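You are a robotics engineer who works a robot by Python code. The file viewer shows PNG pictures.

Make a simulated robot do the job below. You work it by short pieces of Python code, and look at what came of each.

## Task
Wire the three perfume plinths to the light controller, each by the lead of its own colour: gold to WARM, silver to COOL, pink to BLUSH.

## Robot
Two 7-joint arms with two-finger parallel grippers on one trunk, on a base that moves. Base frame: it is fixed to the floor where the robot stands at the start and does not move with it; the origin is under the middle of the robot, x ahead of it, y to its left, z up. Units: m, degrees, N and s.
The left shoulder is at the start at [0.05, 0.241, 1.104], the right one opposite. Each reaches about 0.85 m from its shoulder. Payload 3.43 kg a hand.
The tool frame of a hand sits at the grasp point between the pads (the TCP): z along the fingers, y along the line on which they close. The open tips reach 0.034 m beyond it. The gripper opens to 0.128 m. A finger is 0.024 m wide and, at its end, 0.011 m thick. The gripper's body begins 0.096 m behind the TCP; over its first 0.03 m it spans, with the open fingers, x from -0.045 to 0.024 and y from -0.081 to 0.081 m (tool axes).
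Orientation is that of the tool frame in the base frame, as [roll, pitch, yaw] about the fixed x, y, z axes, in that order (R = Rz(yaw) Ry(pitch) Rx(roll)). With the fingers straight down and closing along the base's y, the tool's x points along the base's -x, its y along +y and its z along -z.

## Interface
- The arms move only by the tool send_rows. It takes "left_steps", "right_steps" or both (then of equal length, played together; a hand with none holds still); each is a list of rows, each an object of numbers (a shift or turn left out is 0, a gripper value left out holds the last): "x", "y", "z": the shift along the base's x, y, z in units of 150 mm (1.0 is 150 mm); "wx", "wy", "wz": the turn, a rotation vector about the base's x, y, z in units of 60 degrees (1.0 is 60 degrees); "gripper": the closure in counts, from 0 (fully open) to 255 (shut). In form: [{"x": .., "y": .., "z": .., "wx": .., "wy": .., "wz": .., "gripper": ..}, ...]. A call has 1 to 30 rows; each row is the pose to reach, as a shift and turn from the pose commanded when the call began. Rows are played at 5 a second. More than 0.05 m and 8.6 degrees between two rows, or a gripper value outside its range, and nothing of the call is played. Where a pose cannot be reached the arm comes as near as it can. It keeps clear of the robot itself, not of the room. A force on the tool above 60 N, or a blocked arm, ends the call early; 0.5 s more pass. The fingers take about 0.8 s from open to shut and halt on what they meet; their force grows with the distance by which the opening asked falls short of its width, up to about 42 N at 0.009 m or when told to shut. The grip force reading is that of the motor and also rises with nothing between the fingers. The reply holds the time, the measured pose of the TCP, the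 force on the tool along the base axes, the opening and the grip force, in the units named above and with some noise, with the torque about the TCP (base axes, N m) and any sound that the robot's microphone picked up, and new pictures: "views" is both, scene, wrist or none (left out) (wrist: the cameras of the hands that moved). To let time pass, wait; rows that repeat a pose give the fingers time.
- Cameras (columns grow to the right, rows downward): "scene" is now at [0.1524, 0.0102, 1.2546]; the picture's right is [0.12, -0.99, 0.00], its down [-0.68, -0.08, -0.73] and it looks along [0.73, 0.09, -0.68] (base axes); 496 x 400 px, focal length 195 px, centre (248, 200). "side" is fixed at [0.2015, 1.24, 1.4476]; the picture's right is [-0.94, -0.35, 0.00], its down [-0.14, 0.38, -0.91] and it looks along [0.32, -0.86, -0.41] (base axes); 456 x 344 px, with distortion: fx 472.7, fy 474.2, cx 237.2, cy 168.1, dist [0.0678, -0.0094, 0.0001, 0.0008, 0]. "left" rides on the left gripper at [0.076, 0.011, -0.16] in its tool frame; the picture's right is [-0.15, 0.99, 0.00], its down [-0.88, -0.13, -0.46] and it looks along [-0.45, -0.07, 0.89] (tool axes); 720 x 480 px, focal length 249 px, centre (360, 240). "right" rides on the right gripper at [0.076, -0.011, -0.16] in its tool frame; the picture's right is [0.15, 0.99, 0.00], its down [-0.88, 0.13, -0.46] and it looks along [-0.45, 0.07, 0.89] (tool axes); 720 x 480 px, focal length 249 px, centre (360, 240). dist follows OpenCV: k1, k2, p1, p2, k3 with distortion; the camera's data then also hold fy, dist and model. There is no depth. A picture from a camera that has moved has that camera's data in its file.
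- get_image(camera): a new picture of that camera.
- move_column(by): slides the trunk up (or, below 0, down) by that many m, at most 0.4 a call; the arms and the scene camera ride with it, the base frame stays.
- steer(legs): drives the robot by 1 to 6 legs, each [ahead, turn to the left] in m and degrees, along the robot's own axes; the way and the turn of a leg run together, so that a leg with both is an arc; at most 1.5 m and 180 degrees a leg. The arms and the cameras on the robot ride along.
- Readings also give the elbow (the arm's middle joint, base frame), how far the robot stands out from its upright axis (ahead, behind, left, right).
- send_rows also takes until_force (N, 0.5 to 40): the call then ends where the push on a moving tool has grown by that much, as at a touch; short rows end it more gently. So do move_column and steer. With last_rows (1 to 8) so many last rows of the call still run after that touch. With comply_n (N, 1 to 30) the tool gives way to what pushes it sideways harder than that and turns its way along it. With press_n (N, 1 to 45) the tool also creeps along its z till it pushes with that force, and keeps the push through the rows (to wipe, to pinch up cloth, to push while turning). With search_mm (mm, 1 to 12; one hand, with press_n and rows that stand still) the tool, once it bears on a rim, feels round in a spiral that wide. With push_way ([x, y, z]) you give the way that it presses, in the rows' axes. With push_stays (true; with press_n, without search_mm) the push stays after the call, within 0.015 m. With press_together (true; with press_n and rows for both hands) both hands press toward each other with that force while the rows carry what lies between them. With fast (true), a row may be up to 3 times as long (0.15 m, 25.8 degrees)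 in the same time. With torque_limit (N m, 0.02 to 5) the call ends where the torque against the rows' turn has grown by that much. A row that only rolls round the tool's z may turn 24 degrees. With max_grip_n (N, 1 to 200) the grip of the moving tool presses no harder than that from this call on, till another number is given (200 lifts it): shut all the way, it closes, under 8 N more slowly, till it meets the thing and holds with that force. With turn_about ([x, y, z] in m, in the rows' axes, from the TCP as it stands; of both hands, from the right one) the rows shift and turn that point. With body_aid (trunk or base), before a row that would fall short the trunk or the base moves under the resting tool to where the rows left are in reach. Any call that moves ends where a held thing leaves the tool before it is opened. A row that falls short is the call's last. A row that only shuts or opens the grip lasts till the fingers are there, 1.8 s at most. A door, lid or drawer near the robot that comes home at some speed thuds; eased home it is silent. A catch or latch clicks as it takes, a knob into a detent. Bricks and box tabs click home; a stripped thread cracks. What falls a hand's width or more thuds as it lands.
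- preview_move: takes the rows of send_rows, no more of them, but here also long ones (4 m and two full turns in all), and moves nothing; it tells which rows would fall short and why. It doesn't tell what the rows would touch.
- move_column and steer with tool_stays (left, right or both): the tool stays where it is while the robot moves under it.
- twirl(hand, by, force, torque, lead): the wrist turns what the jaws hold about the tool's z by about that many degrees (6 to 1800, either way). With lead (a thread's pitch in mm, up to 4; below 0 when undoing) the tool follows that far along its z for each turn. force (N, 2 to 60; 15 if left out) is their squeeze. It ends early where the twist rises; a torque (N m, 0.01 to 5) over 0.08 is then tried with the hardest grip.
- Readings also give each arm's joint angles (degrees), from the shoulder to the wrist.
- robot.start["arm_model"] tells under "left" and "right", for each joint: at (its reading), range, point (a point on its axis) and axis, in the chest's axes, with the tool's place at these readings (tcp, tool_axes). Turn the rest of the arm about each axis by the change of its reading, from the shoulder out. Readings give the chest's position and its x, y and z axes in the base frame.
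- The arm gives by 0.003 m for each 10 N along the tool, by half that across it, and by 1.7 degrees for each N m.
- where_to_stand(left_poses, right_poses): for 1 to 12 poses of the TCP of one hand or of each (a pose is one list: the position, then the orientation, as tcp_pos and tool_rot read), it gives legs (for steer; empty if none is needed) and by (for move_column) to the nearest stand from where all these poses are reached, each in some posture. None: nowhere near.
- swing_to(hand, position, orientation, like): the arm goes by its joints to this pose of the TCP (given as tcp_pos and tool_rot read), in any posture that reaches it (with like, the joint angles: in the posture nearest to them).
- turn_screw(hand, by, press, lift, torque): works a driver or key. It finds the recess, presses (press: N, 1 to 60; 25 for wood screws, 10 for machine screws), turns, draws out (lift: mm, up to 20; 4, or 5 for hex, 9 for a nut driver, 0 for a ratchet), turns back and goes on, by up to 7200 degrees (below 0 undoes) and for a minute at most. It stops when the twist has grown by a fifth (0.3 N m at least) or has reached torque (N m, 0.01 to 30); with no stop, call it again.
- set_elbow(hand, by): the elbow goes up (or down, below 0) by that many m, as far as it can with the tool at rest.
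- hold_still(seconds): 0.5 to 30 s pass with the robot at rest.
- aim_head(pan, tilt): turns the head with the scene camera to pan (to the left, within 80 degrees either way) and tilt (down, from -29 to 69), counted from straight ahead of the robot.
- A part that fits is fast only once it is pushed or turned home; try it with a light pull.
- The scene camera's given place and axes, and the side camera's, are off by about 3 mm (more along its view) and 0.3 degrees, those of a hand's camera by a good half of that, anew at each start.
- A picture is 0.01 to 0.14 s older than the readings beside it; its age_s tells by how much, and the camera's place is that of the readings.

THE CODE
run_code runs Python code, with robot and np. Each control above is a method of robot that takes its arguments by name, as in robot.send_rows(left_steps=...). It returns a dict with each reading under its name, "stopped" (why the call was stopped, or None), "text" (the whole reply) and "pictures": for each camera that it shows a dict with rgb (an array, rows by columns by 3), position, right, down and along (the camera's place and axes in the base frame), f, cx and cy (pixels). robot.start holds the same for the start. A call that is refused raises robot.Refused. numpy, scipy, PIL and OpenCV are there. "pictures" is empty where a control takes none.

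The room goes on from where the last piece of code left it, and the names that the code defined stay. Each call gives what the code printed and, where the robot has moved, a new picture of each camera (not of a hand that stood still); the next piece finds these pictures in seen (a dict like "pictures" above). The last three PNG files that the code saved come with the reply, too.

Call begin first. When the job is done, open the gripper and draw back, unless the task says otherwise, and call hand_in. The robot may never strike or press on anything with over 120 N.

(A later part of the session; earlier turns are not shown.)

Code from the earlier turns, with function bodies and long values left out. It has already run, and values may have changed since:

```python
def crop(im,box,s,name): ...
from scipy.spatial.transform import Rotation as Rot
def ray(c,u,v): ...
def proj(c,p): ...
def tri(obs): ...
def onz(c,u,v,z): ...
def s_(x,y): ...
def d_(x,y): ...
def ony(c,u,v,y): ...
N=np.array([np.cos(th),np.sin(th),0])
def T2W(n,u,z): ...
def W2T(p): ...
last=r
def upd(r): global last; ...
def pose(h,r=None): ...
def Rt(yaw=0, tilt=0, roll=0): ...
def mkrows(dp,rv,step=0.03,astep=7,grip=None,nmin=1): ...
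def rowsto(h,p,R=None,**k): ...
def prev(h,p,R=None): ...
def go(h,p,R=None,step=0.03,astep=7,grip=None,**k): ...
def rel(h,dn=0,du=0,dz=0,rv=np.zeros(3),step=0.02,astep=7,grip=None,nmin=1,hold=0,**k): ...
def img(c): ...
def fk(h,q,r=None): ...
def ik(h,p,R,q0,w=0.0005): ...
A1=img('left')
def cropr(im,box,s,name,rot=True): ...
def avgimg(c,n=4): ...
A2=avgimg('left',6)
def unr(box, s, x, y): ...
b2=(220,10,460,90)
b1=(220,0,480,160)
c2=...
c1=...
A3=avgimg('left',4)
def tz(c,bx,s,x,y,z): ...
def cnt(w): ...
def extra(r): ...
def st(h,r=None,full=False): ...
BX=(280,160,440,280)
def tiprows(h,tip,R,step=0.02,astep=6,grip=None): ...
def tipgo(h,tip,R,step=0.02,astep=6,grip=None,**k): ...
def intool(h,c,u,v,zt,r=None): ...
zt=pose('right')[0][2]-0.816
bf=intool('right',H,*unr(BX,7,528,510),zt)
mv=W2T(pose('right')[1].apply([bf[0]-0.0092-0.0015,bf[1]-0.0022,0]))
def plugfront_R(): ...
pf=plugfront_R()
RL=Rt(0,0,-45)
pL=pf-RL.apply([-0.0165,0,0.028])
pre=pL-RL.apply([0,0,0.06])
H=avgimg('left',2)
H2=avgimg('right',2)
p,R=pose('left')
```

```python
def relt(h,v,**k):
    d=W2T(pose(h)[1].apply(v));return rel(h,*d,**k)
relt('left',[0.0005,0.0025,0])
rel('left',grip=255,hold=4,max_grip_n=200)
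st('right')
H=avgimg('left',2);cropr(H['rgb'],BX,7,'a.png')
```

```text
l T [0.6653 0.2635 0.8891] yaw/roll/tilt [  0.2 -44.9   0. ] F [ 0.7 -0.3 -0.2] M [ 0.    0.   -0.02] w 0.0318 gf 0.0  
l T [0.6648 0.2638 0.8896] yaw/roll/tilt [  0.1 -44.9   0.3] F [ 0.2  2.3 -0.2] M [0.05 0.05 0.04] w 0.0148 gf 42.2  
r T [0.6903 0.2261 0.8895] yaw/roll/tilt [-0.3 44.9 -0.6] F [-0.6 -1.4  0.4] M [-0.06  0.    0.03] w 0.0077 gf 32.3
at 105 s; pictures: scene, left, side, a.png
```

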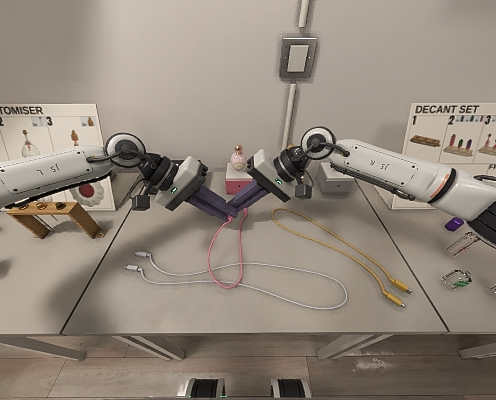

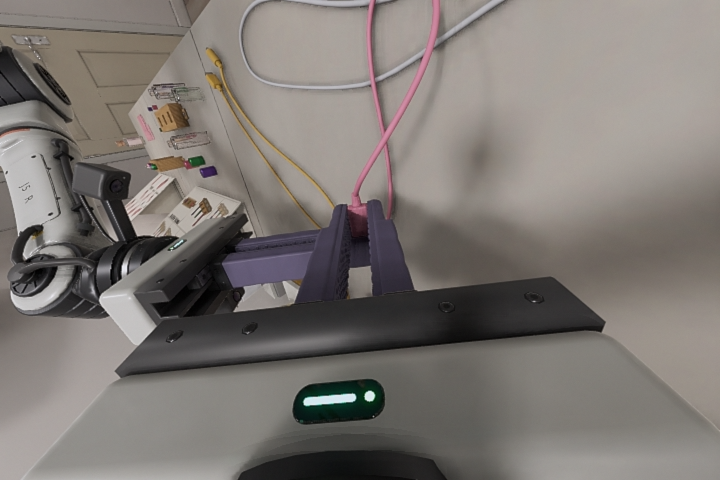

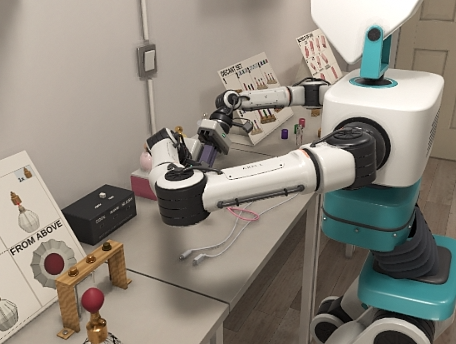

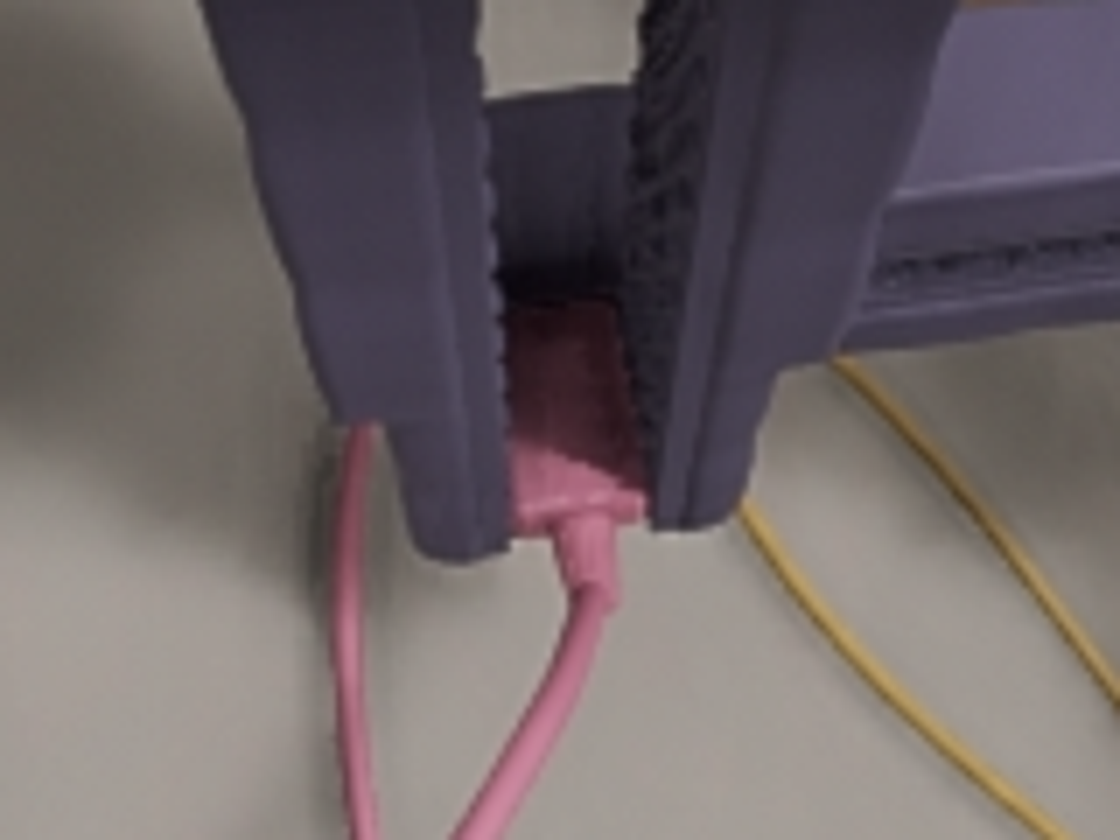

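```python
rel('right',grip=cnt(0.03),hold=3)
relt('right',[-0.015,0,-0.0],step=0.01)
rel('right',grip=cnt(0.08),hold=3)
H2=avgimg('right',3);cropr(H2['rgb'],(300,150,420,240),10,'a.png');rH2=last
relt('right',[-0.04,0,-0.0],step=0.02)
H3=avgimg('right',3);cropr(H3['rgb'],(310,100,430,190),10,'b.png');rH3=last
H=avgimg('left',3);cropr(H['rgb'],BX,7,'c.png')
```

```text
r T [0.6906 0.2264 0.888 ] yaw/roll/tilt [-0.3 44.9 -0.4] F [ 0.3  0.8 -0.4] M [ 0.   -0.02  0.03] w 0.0299 gf 0.1  
r T [0.707  0.2279 0.8877] yaw/roll/tilt [-0.4 45.  -0.6] F [ 0.1 -0.2 -0.4] M [-0.01 -0.02  0.01] w 0.0299 gf 0.1  
r T [0.7069 0.2277 0.8874] yaw/roll/tilt [-0.5 45.4 -0.7] F [ 0.5 -0.5 -0.2] M [0.01 0.   0.01] w 0.0799 gf 0.0  
r T [0.747  0.2257 0.8868] yaw/roll/tilt [-0.6 45.4 -0.9] F [-0.6 -0.3 -0.4] M [-0.01  0.03  0.  ] w 0.0799 gf 0.0
at 112 s; pictures: scene, right, side, a.png, b.png, c.png
```

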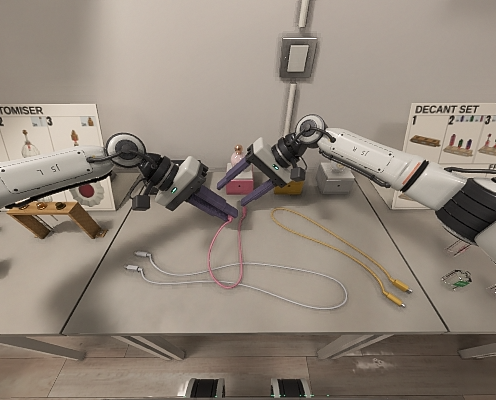

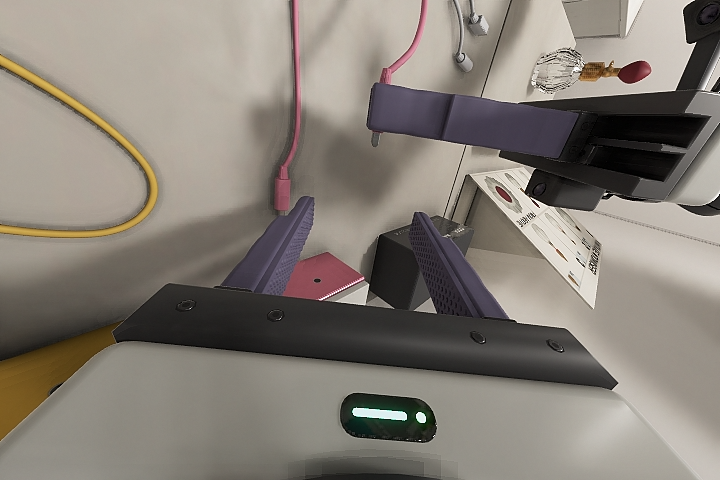

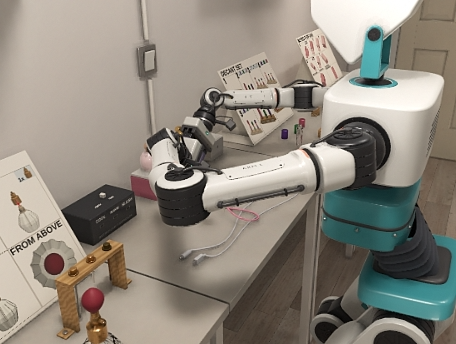

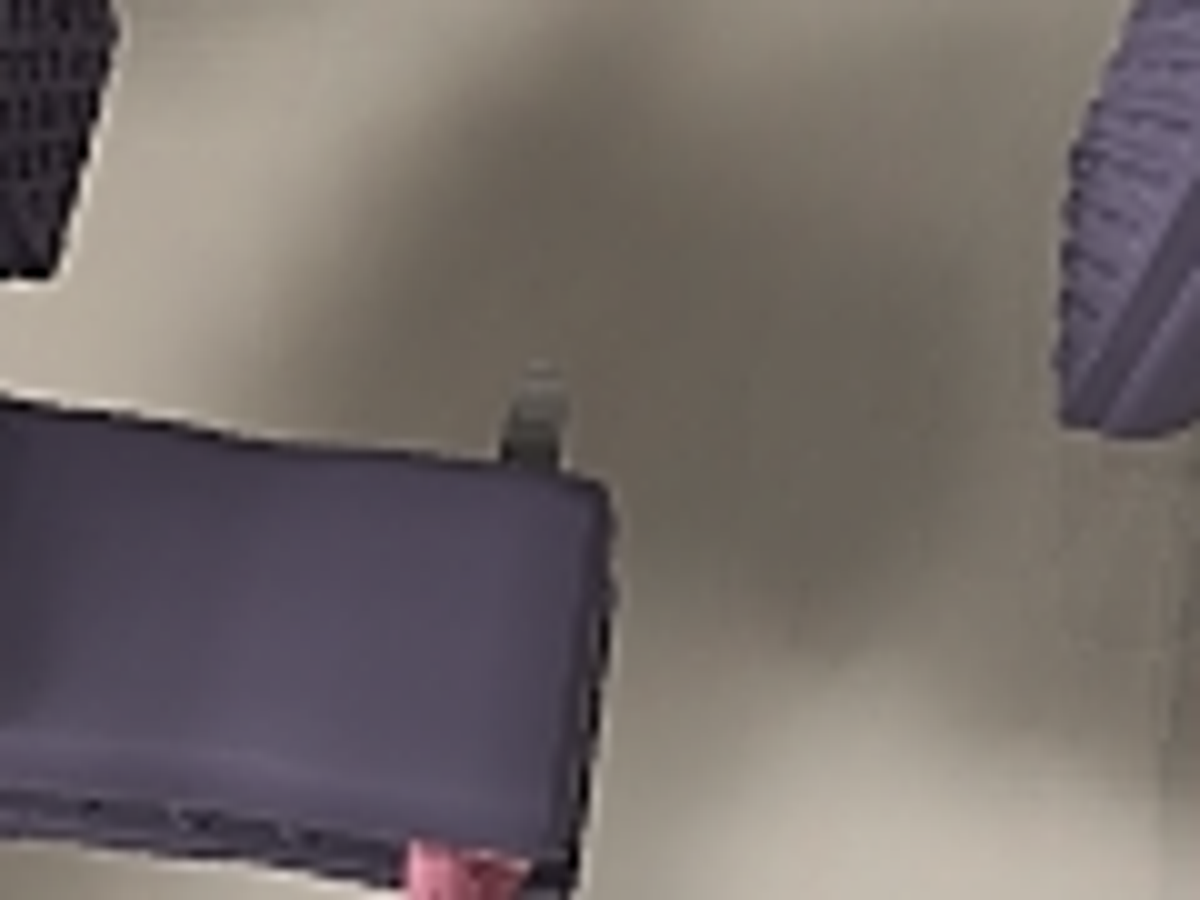

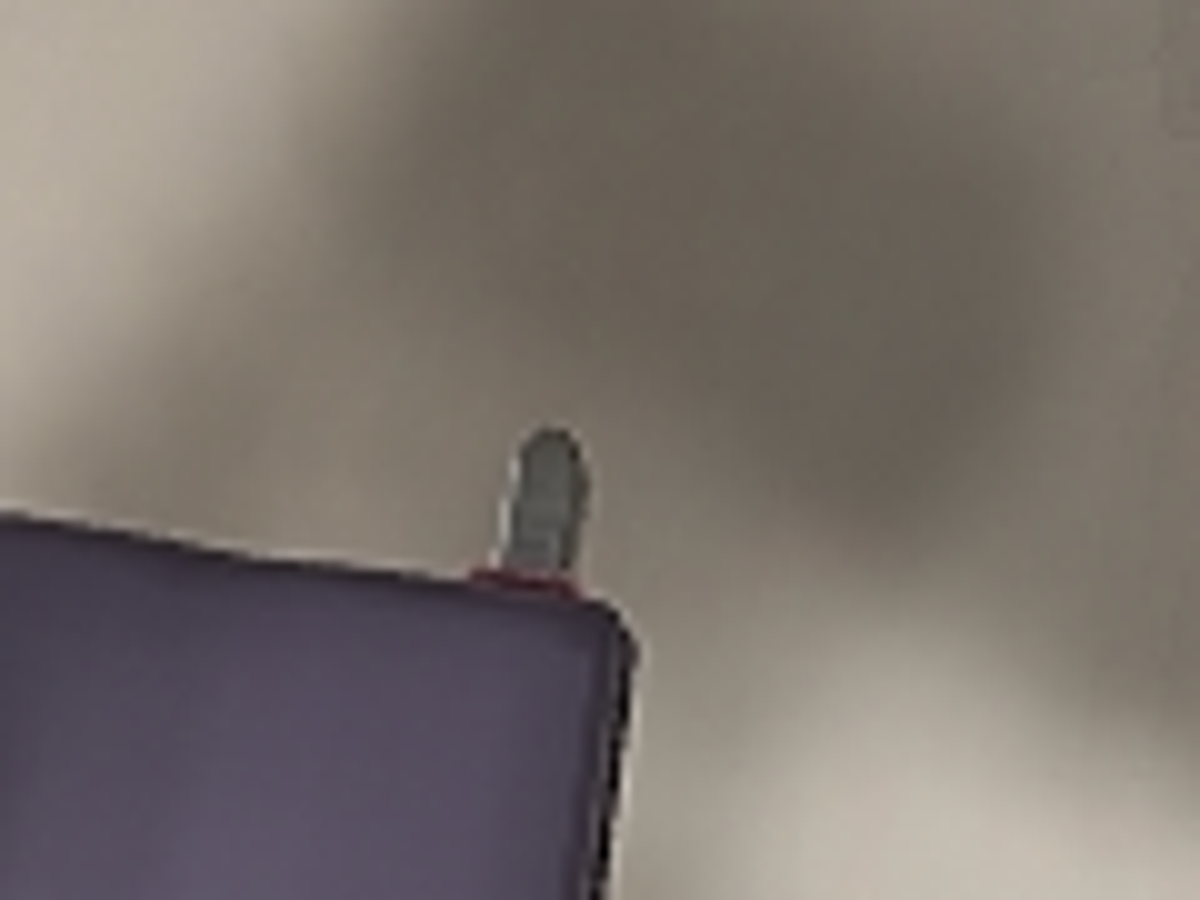

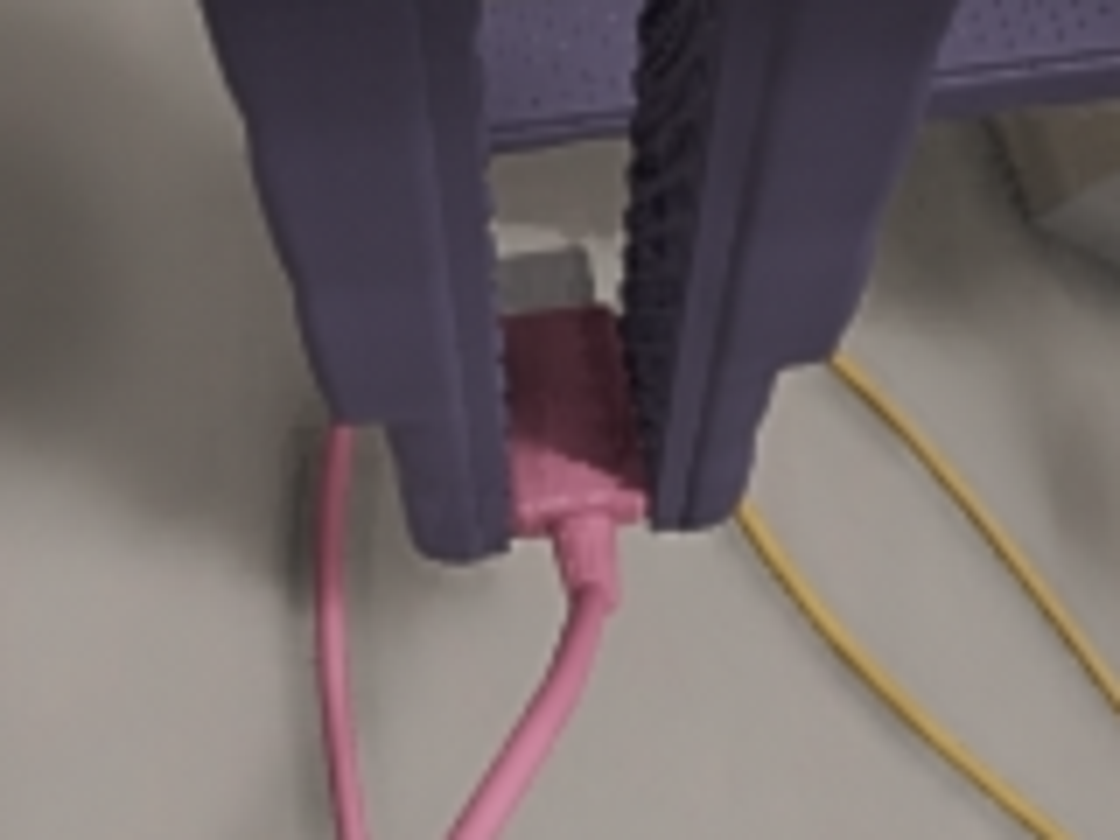

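```python
def intoolax(h,c,u,v,ax,val,r=None):
    p,R=pose(h,r);o,d=ray(c,u,v);o=R.inv().apply(o-p);d=R.inv().apply(d)
    return (o+d*(val-o[ax])/d[ax]).round(4)
cropr(H3['rgb'],(330,50,430,160),10,'a.png')
bb=(310,100,430,190)
print('tip',intoolax('left',H3,*unr(bb,10,553,428),1,-0.006,rH3),'root',intoolax('left',H3,*unr(bb,10,535,572),1,-0.006,rH3))
print('finger end far',intoolax('left',H3,*unr(bb,10,638,655),1,0.0074,rH3),intoolax('left',H3,*unr(bb,10,605,900),1,0.0074,rH3),'near',intoolax('left',H3,*unr(bb,10,620,630),1,-0.0074,rH3),intoolax('left',H3,*unr(bb,10,590,900),1,-0.0074,rH3))
rel('right',dn=-0.02,du=-0.04,dz=0.04)
go('right',T2W(0.66,0.02,0.96),Rt(0,10,0))
```

```text
tip [-0.0255 -0.006   0.0257] root [-0.0164 -0.006   0.026 ]
finger end far [-0.0128  0.0074  0.033 ] [0.0024 0.0074 0.033 ] near [-0.0137 -0.0074  0.0321] [ 0.0018 -0.0074  0.0326]
r T [0.7268 0.1883 0.9261] yaw/roll/tilt [-0.6 45.4 -0.7] F [-0.4 -0.7 -0.5] M [-0.02 -0.02  0.01] w 0.0799 gf 0.1  
r T [0.6591 0.0192 0.962 ] yaw/roll/tilt [-0.1 -0.3 10. ] F [-0.3  0.5  0.2] M [ 0.07 -0.    0.02] w 0.0799 gf 0.0
at 115 s; pictures: scene, right, side, a.png
```

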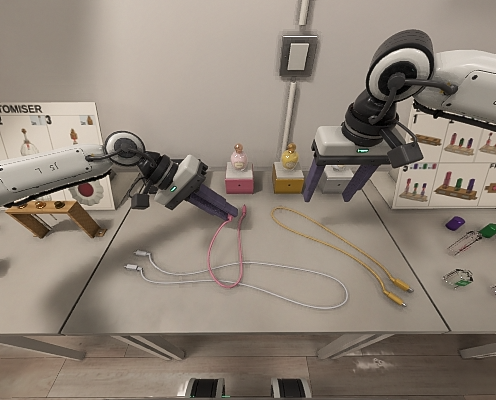

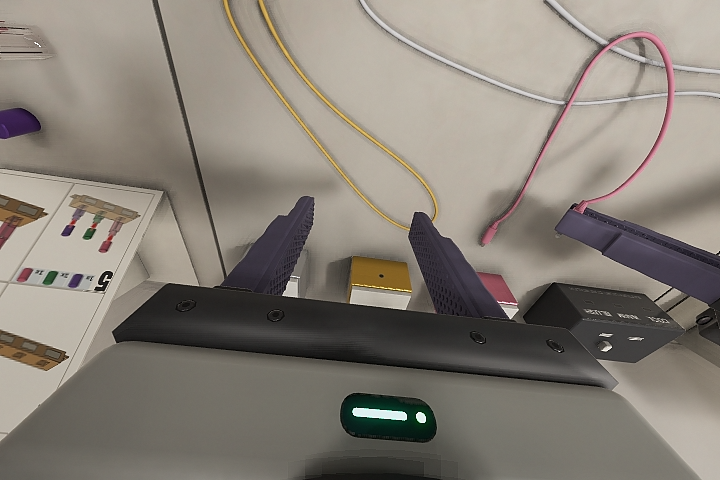

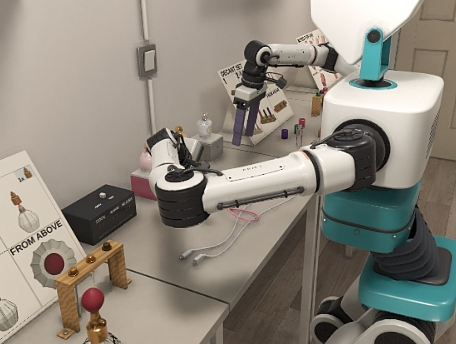

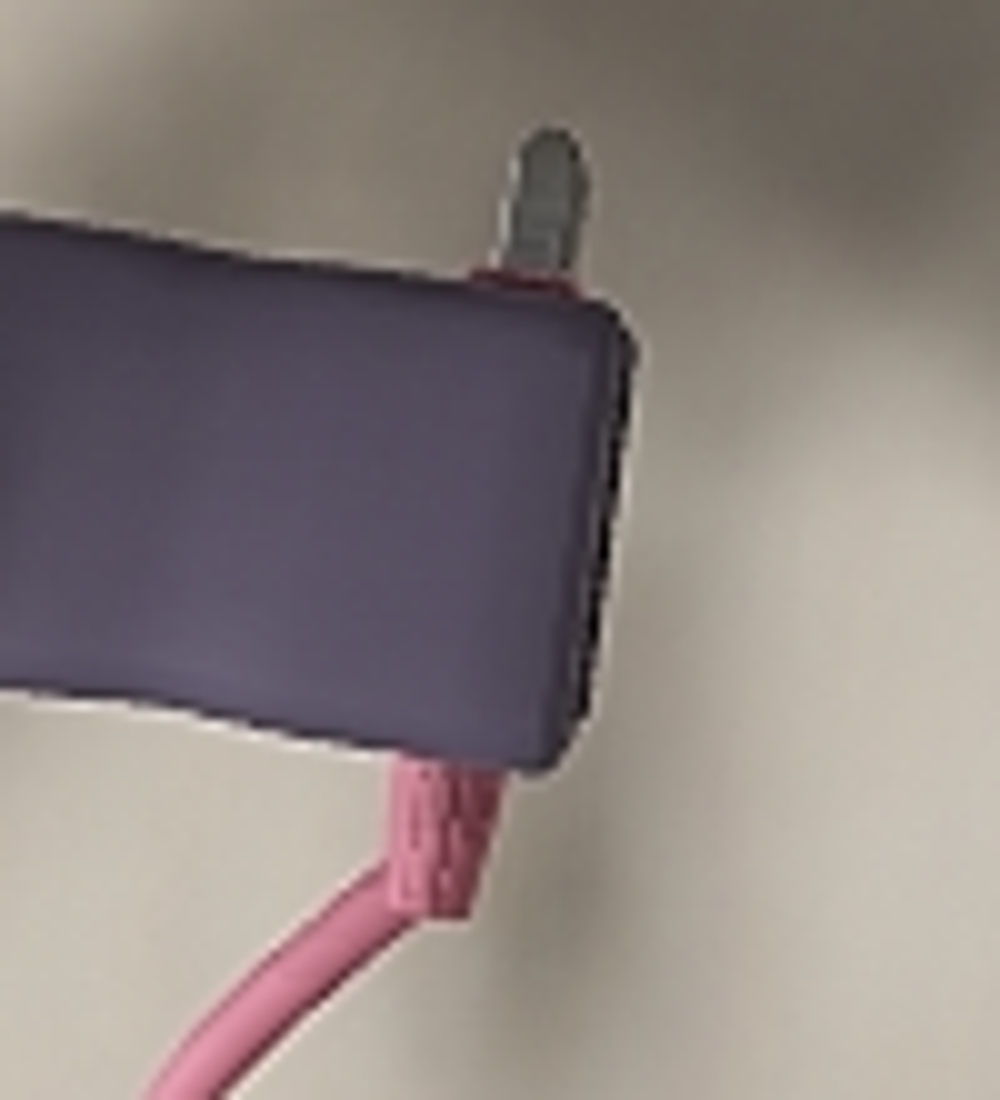

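```python
bb=(330,50,430,160)
print('boot',intoolax('left',H3,*unr(bb,10,428,915),1,0,rH3),'tip',intoolax('left',H3,*unr(bb,10,553,128),1,-0.003,rH3))
def onn(c,u,v,n):
    o,d=ray(c,u,v);return W2T(o+d*(n-o@N)/(d@N))
b3=(240,110,480,270)
print('A1 base',tz(A1,b1,5,205,768,0.80),tz(A1,b1,5,1218,588,0.80))
print('A3 base',tz(A3,b3,5,255,612,0.80),tz(A3,b3,5,990,497,0.80))
c3={'COOL':(379,428),'WARM':(610,394),'BLUSH':(834,360)}
for k in c2:
    o=[(A2,*unr(b2,6,*np.mean(c2[k],0))),(A1,*unr(b1,5,*np.mean(c1[k],0))),(A3,*unr(b3,5,*c3[k]))]
    p,e=tri(o);print(k,W2T(p),e,[onn(*x,0.818) for x in o])
def pluggo(h,tipT,R,off,**k):
    return go(h,T2W(*tipT)-R.apply(off),R,**k)
offL=np.array([-0.0255,0,0.0268])
tipgo('left',T2W(0.70,0.31,0.86),Rt(0,0,0))
print(prev('left',T2W(0.83,0.40,0.84)-Rt().apply(offL),Rt()),prev('left',T2W(0.83,0.50,0.84)-Rt().apply(offL),Rt()))
pluggo('left',(0.79,0.40,0.84),Rt(),offL,step=0.02)
st('left',full=True)
H=avgimg('left',3);cropr(H['rgb'],(280,190,440,310),7,'a.png')
```

```text
boot [0.0203 0.     0.0249] tip [-0.0258 -0.003   0.0255]
A1 base [0.8194 0.5298 0.8   ] [0.819  0.3629 0.8   ]
A3 base [0.8159 0.5285 0.8   ] [0.8142 0.3632 0.8   ]
COOL [0.8149 0.4967 0.8382] [[-2.4, 1.2], [0.2, -1.7], [1.0, 0.6]] [array([0.818 , 0.499 , 0.8358]), array([0.818 , 0.497 , 0.8377]), array([0.818 , 0.4962, 0.8363])]
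WARM [0.8191 0.4465 0.836 ] [[-1.6, 2.2], [-0.3, -1.7], [1.1, 0.1]] [array([0.818 , 0.4476, 0.8356]), array([0.818 , 0.4466, 0.8379]), array([0.818 , 0.4453, 0.8361])]
BLUSH [0.8203 0.3949 0.8353] [[-0.2, 2.4], [-0.8, -1.6], [0.7, -0.1]] [array([0.818 , 0.3962, 0.8355]), array([0.818 , 0.396 , 0.8379]), array([0.818 , 0.3947, 0.8361])]
l T [0.7006 0.3098 0.8944] yaw/roll/tilt [-0.   0.2 -0.4] F [-0.3  0.7 -0.2] M [-0.    0.01  0.02] w 0.0148 gf 42.3  
    tip [0.7004 0.3099 0.8604]
every row is in reach every row is in reach
l T [0.7632 0.4001 0.8658] yaw/roll/tilt [-0.   0.  -0.2] F [-0.  -0.9 -0.2] M [0.02 0.01 0.01] w 0.0148 gf 42.0  
l T [0.7632 0.4001 0.8658] yaw/roll/tilt [-0.   0.  -0.2] F [-0.  -0.9 -0.2] M [0.02 0.01 0.01] w 0.0148 gf 42.0  q [  98.   29. -104.   69.  -80.   83. -141.] elb [0.52 0.57 1.13]
at 119 s; pictures: scene, left, side, a.png
```

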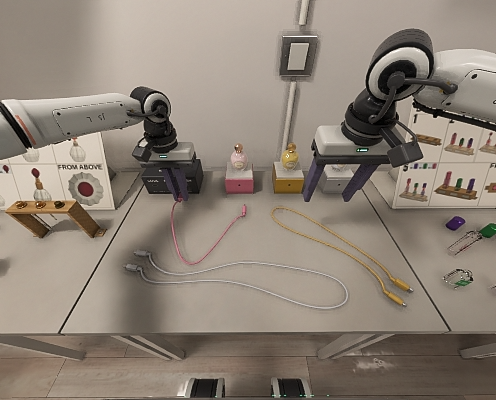

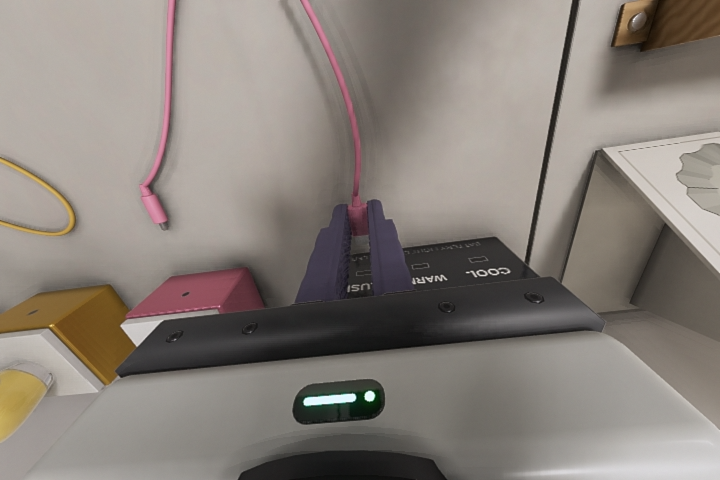

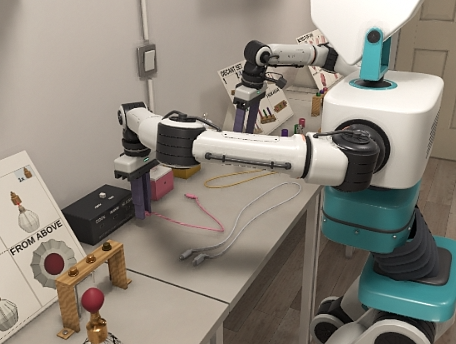

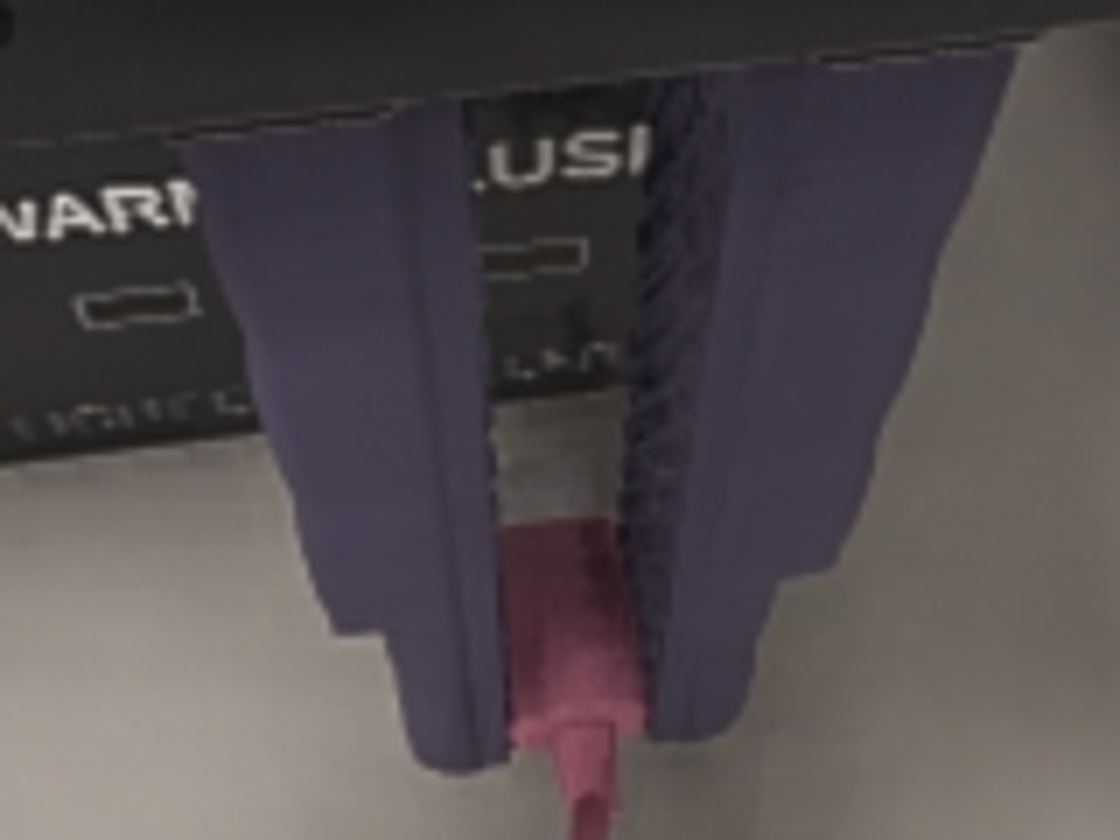

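```python
def tipT(h,off):
    p,R=pose(h);return W2T(p+R.apply(off))
pluggo('left',(0.80,0.3955,0.8365),Rt(0,0.5),offL,step=0.005)
pluggo('left',(0.812,0.3955,0.8365),Rt(0,0.5),offL,step=0.003,until_force=2)
print(tipT('left',offL))
H=avgimg('left',4)
BZ=(330,215,390,265)
def cropg(c,box,s,name,g=0.6):
    e=(255*(c['rgb']/255.)**g).astype(np.uint8);cropr(e,box,s,name)
cropg(H,BZ,18,'a.png')
```

```text
l T [0.7763 0.3955 0.8623] yaw/roll/tilt [0.  0.1 0.4] F [ 0.6 -0.2 -0.2] M [-0.01  0.02 -0.01] w 0.0148 gf 41.9  
l T [0.7847 0.3959 0.8635] yaw/roll/tilt [-0.1  0.   0.9] F [ 0.6 -0.2  0.1] M [-0.01 -0.02  0.01] w 0.0148 gf 42.1  
[0.8107 0.3958 0.8371]
at 121 s; pictures: scene, left, side, a.png
```

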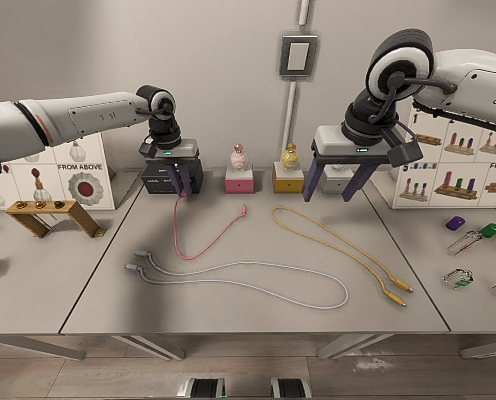

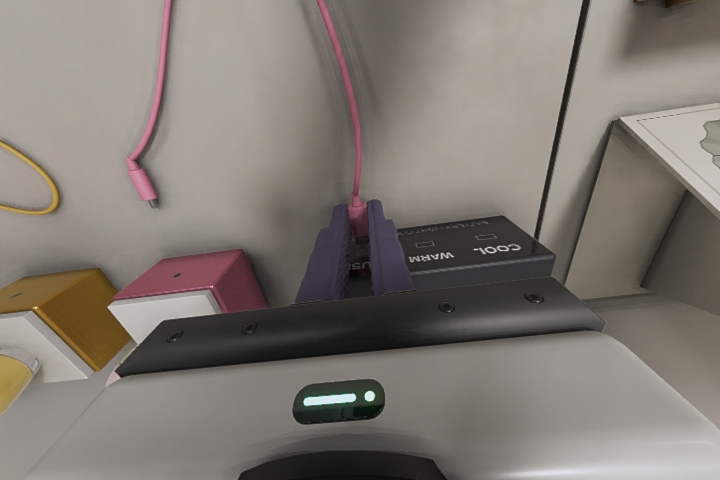

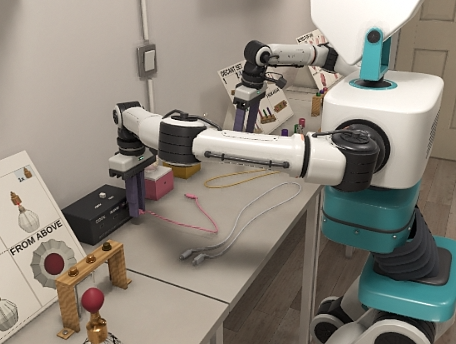

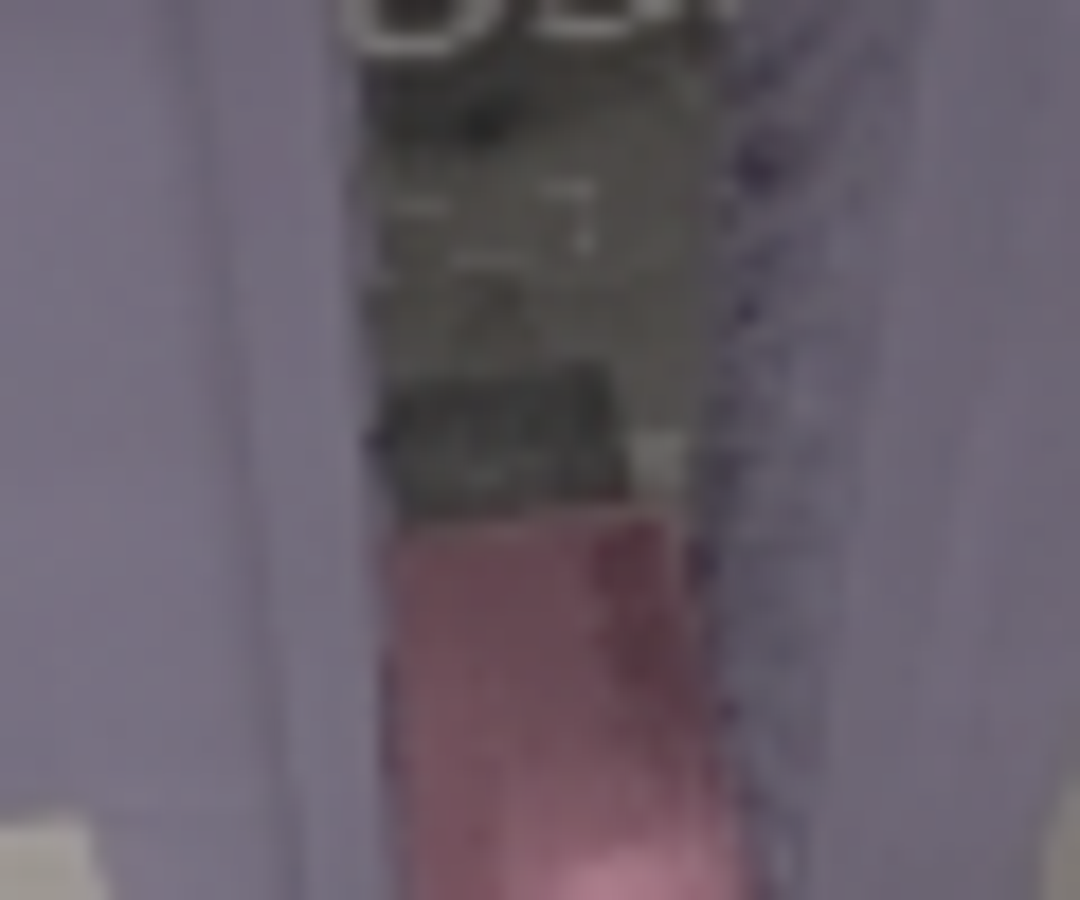

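```python
rel('left',du=0.0006,dz=-0.0004);print(tipT('left',offL))
r=rel('left',dn=0.014,step=0.001,until_force=3);print(tipT('left',offL))
r=upd(robot.hold_still(seconds=0.6));st('left');print(tipT('left',offL))
H=avgimg('left',4);cropg(H,BZ,18,'a.png')
```

```text
l T [0.7846 0.3958 0.8634] yaw/roll/tilt [-0.1  0.   0.9] F [-1.   0.2  0.4] M [-0.01  0.02 -0.04] w 0.0148 gf 41.9  
[0.8106 0.3957 0.837 ]
l T [0.791  0.3957 0.8632] yaw/roll/tilt [-0.1  0.   0.9] F [-0.9 -0.5 -0.1] M [-0.02  0.02 -0.03] w 0.0148 gf 42.1 STOP stopped in row 10 (left hand): the force on the tool changed by as much as was asked; the commanded pose now l 
[0.8169 0.3957 0.8368]
l T [0.791  0.3958 0.8632] yaw/roll/tilt [-0.1  0.   0.9] F [-1.2 -0.2  0. ] M [-0.01  0.01 -0.01] w 0.0148 gf 42.0  
[0.8169 0.3958 0.8368]
at 125 s; pictures: scene, left, side, a.png
```

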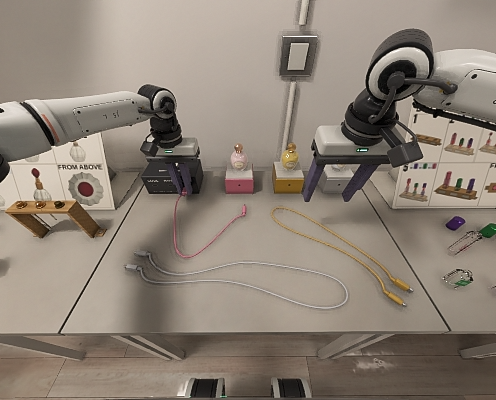

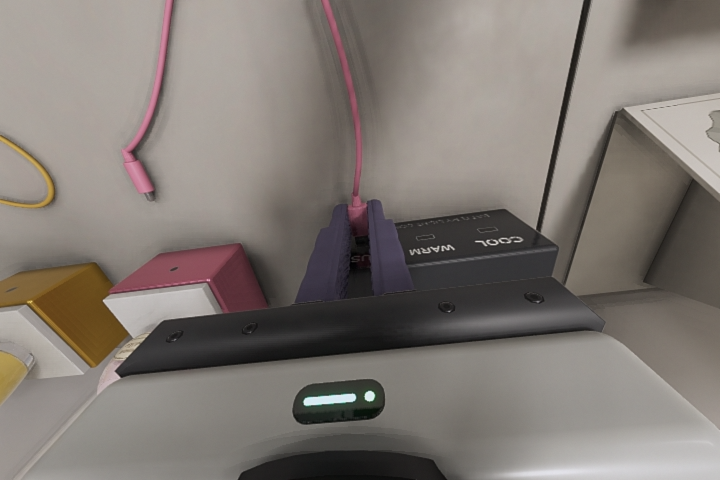

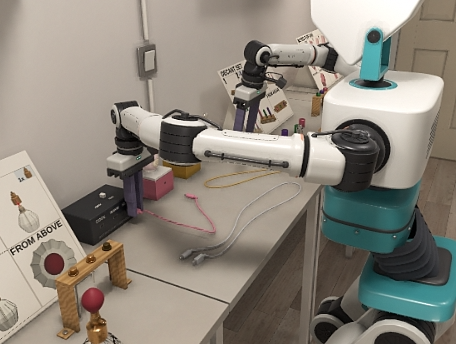

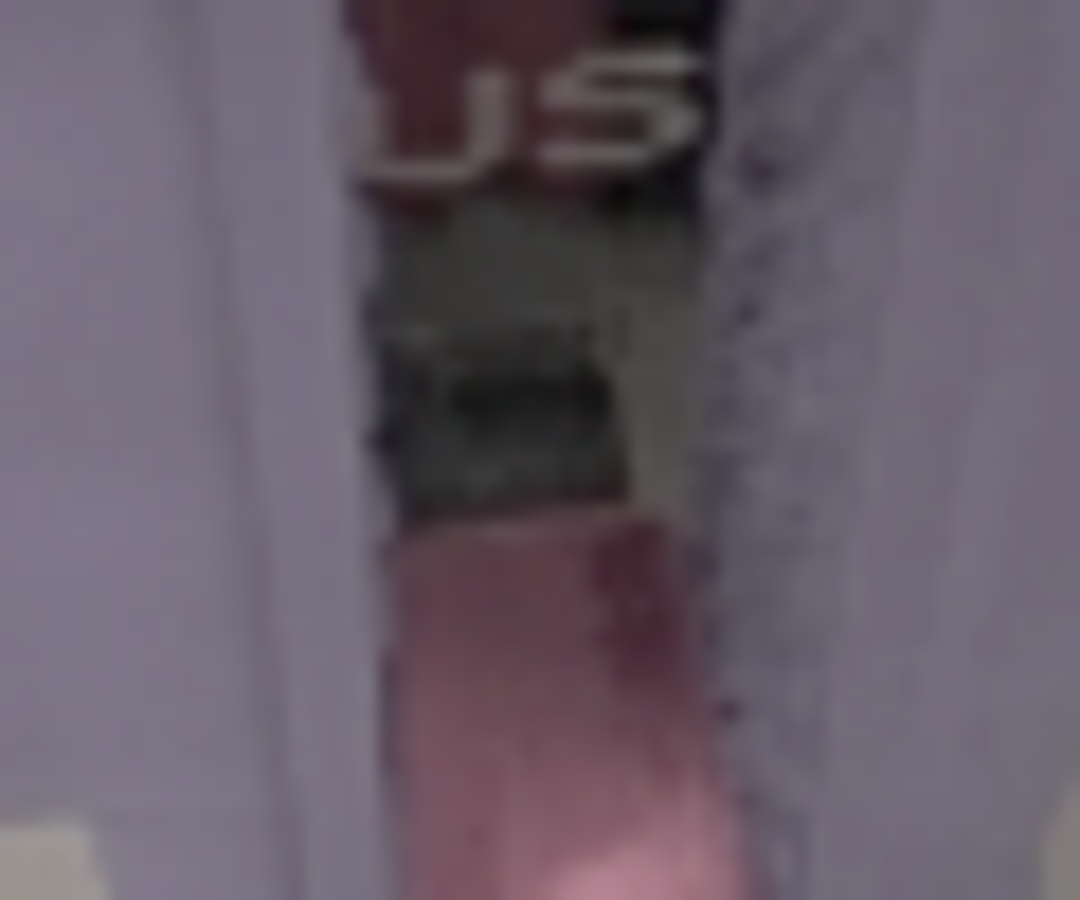

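```python
for i in range(3):
    r=rel('left',dn=0.001,hold=3);print(tipT('left',offL))
H=avgimg('left',4);cropg(H,BZ,18,'a.png')
```

```text
l T [0.7912 0.3959 0.8632] yaw/roll/tilt [-0.1  0.   0.8] F [-3.4  0.1  0. ] M [-0.01  0.06  0.02] w 0.0148 gf 42.1  
[0.817  0.3958 0.8368]
l T [0.7913 0.3959 0.8632] yaw/roll/tilt [0.  0.1 0.6] F [-4.6 -0.4  0.7] M [-0.01  0.13 -0.01] w 0.0148 gf 42.2  
[0.8171 0.3959 0.8367]
l T [0.7915 0.3959 0.8634] yaw/roll/tilt [0.  0.1 0.2] F [-5.9  0.8 -2. ] M [ 0.02  0.2  -0.01] w 0.0148 gf 41.9  
[0.8171 0.3959 0.8367]
at 127 s; pictures: scene, side, a.png
```

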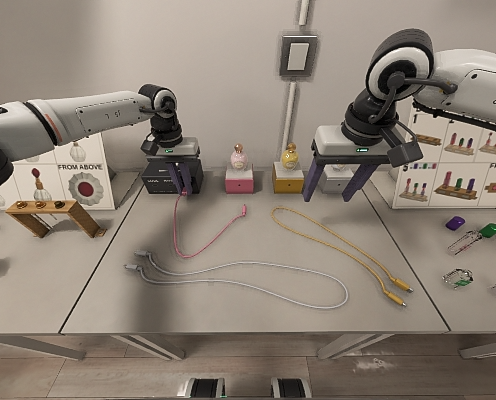

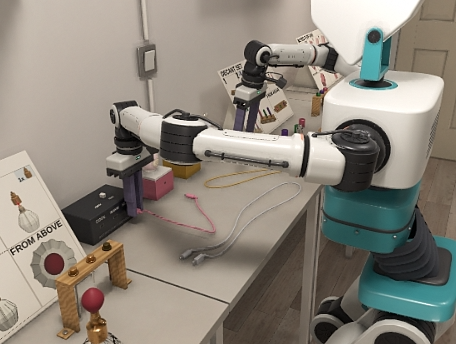

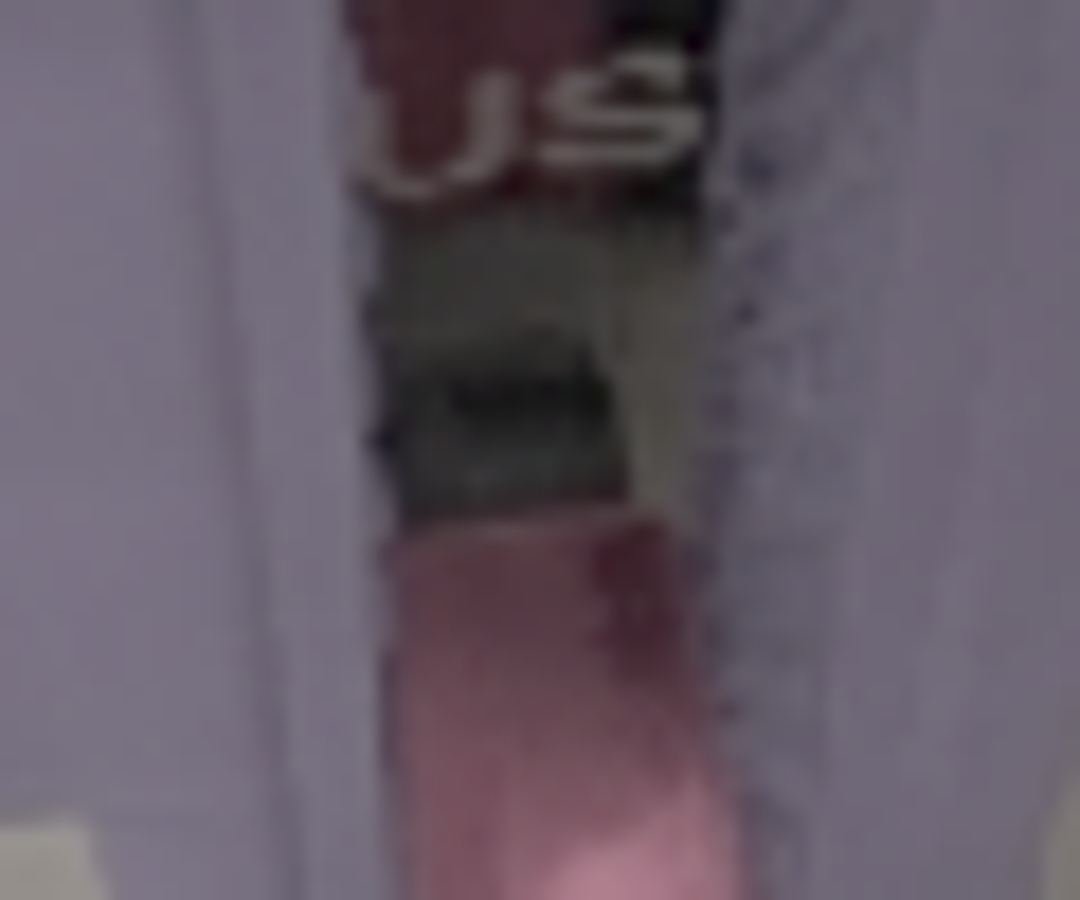

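```python
rel('left',dn=-0.003,hold=1)
def search(h,off,mm=3,pn=12,nrows=5):
    r=upd(robot.send_rows(**{h+'_steps':[dict(x=0.0)]*nrows},press_n=pn,search_mm=mm,push_way=[float(a) for a in N]))
    st(h);print(r['stopped']);extra(r);print(tipT(h,off));return r
r=search('left',offL)
H=avgimg('left',4);cropg(H,BZ,18,'a.png')
```

```text
l T [0.7911 0.3959 0.8632] yaw/roll/tilt [-0.  -0.   0.9] F [-1.  -0.   0.1] M [-0.01  0.04 -0.02] w 0.0148 gf 41.7  
l T [0.7997 0.3974 0.8664] yaw/roll/tilt [ 0.5  0.3 -1.9] F [-4.4  1.2  1.8] M [0.01 0.06 0.05] w 0.0148 gf 42.1 STOP stopped in row 5 (left hand): it sank and bears again, or is held from two sides; the commanded pose is now th 
stopped in row 5 (left hand): it sank and bears again, or is held from two sides; the commanded pose is now the measured one
  >> the left tool went since the first touch: [0.0059, 0.0003, 0.0044]
[0.8243 0.3977 0.8388]
at 133 s; pictures: scene, left, side, a.png
```

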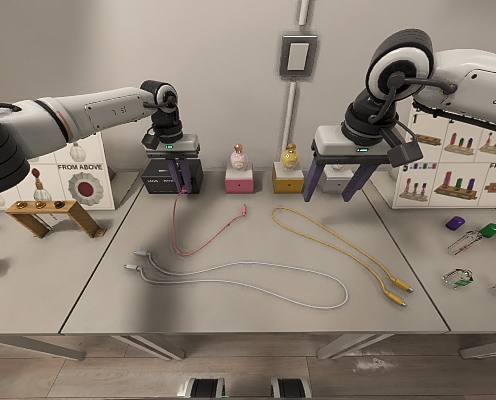

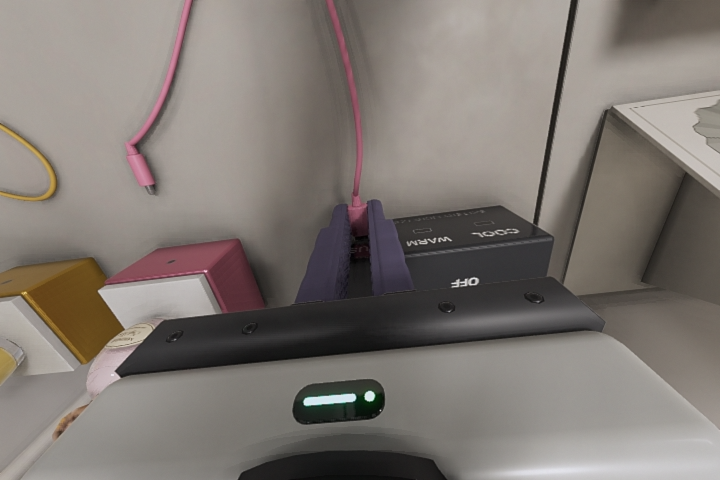

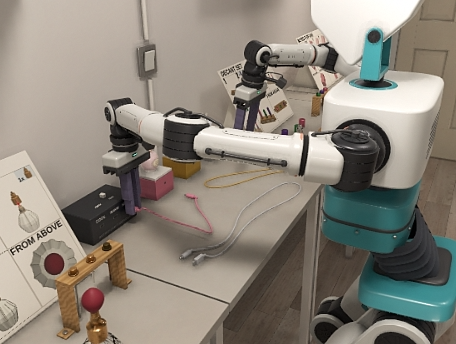

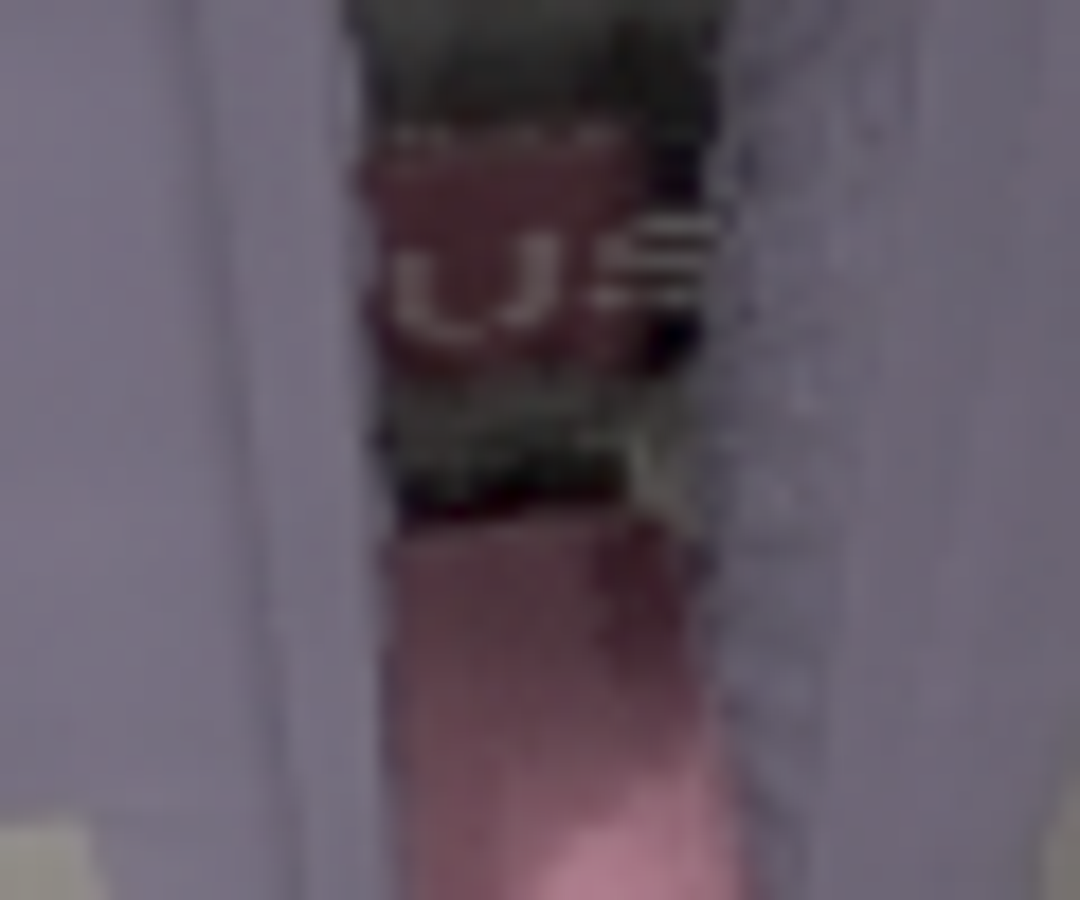

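```python
def turnabout(h,off,rvT,d=(0,0,0),n=2,hold=2,**k):
    # rvT: rotation vector (deg) in table axes about the point off (tool frame)
    p,R=pose(h);c=R.apply(off);rv=T2W(*np.radians(rvT));rows=[]
    for i in range(1,n+1):
        f=i/n;dp=(c-Rot.from_rotvec(rv*f).apply(c)+T2W(*d)*f)/0.15;w=np.degrees(rv*f)/60
        rows.append(dict(x=float(dp[0]),y=float(dp[1]),z=float(dp[2]),wx=float(w[0]),wy=float(w[1]),wz=float(w[2])))
    r=upd(robot.send_rows(**{h+'_steps':rows+[rows[-1]]*hold},**k));st(h);extra(r);print('   ',tipT(h,off));return r
turnabout('left',offL,(-0.2,-2.8,-0.4))
for i in range(4):
    r=turnabout('left',offL,(0,-0.25,0),d=(0.0015,0,0),n=1,hold=3)
H=avgimg('left',4);cropg(H,BZ,18,'a.png')
```

```text
l T [0.7957 0.3973 0.8674] yaw/roll/tilt [0.1 0.2 0.7] F [-2.3  2.5 -0.5] M [0.03 0.   0.04] w 0.0148 gf 42.1  
    [0.8215 0.3974 0.8409]
l T [0.7956 0.3971 0.8672] yaw/roll/tilt [0.  0.2 0.9] F [-5.   1.7  1.5] M [0.04 0.09 0.03] w 0.0148 gf 41.5  
    [0.8215 0.3972 0.8408]
l T [0.7958 0.3972 0.8674] yaw/roll/tilt [0.1 0.2 0.6] F [-9.1  0.2  2.9] M [0.03 0.17 0.  ] w 0.0148 gf 42.2  
    [0.8215 0.3973 0.8409]
l T [0.7957 0.3971 0.8673] yaw/roll/tilt [0.  0.4 0.8] F [-10.8   2.9   2.4] M [0.07 0.25 0.04] w 0.0148 gf 42.0  
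    [0.8215 0.3972 0.8409]
l T [0.7987 0.3964 0.8675] yaw/roll/tilt [0.2 0.4 1.1] F [-9.9  3.   4.8] M [0.07 0.17 0.07] w 0.0148 gf 42.0  
  >> heard: snap
    [0.8247 0.3967 0.8412]
at 138 s; pictures: scene, left, side, a.png
```

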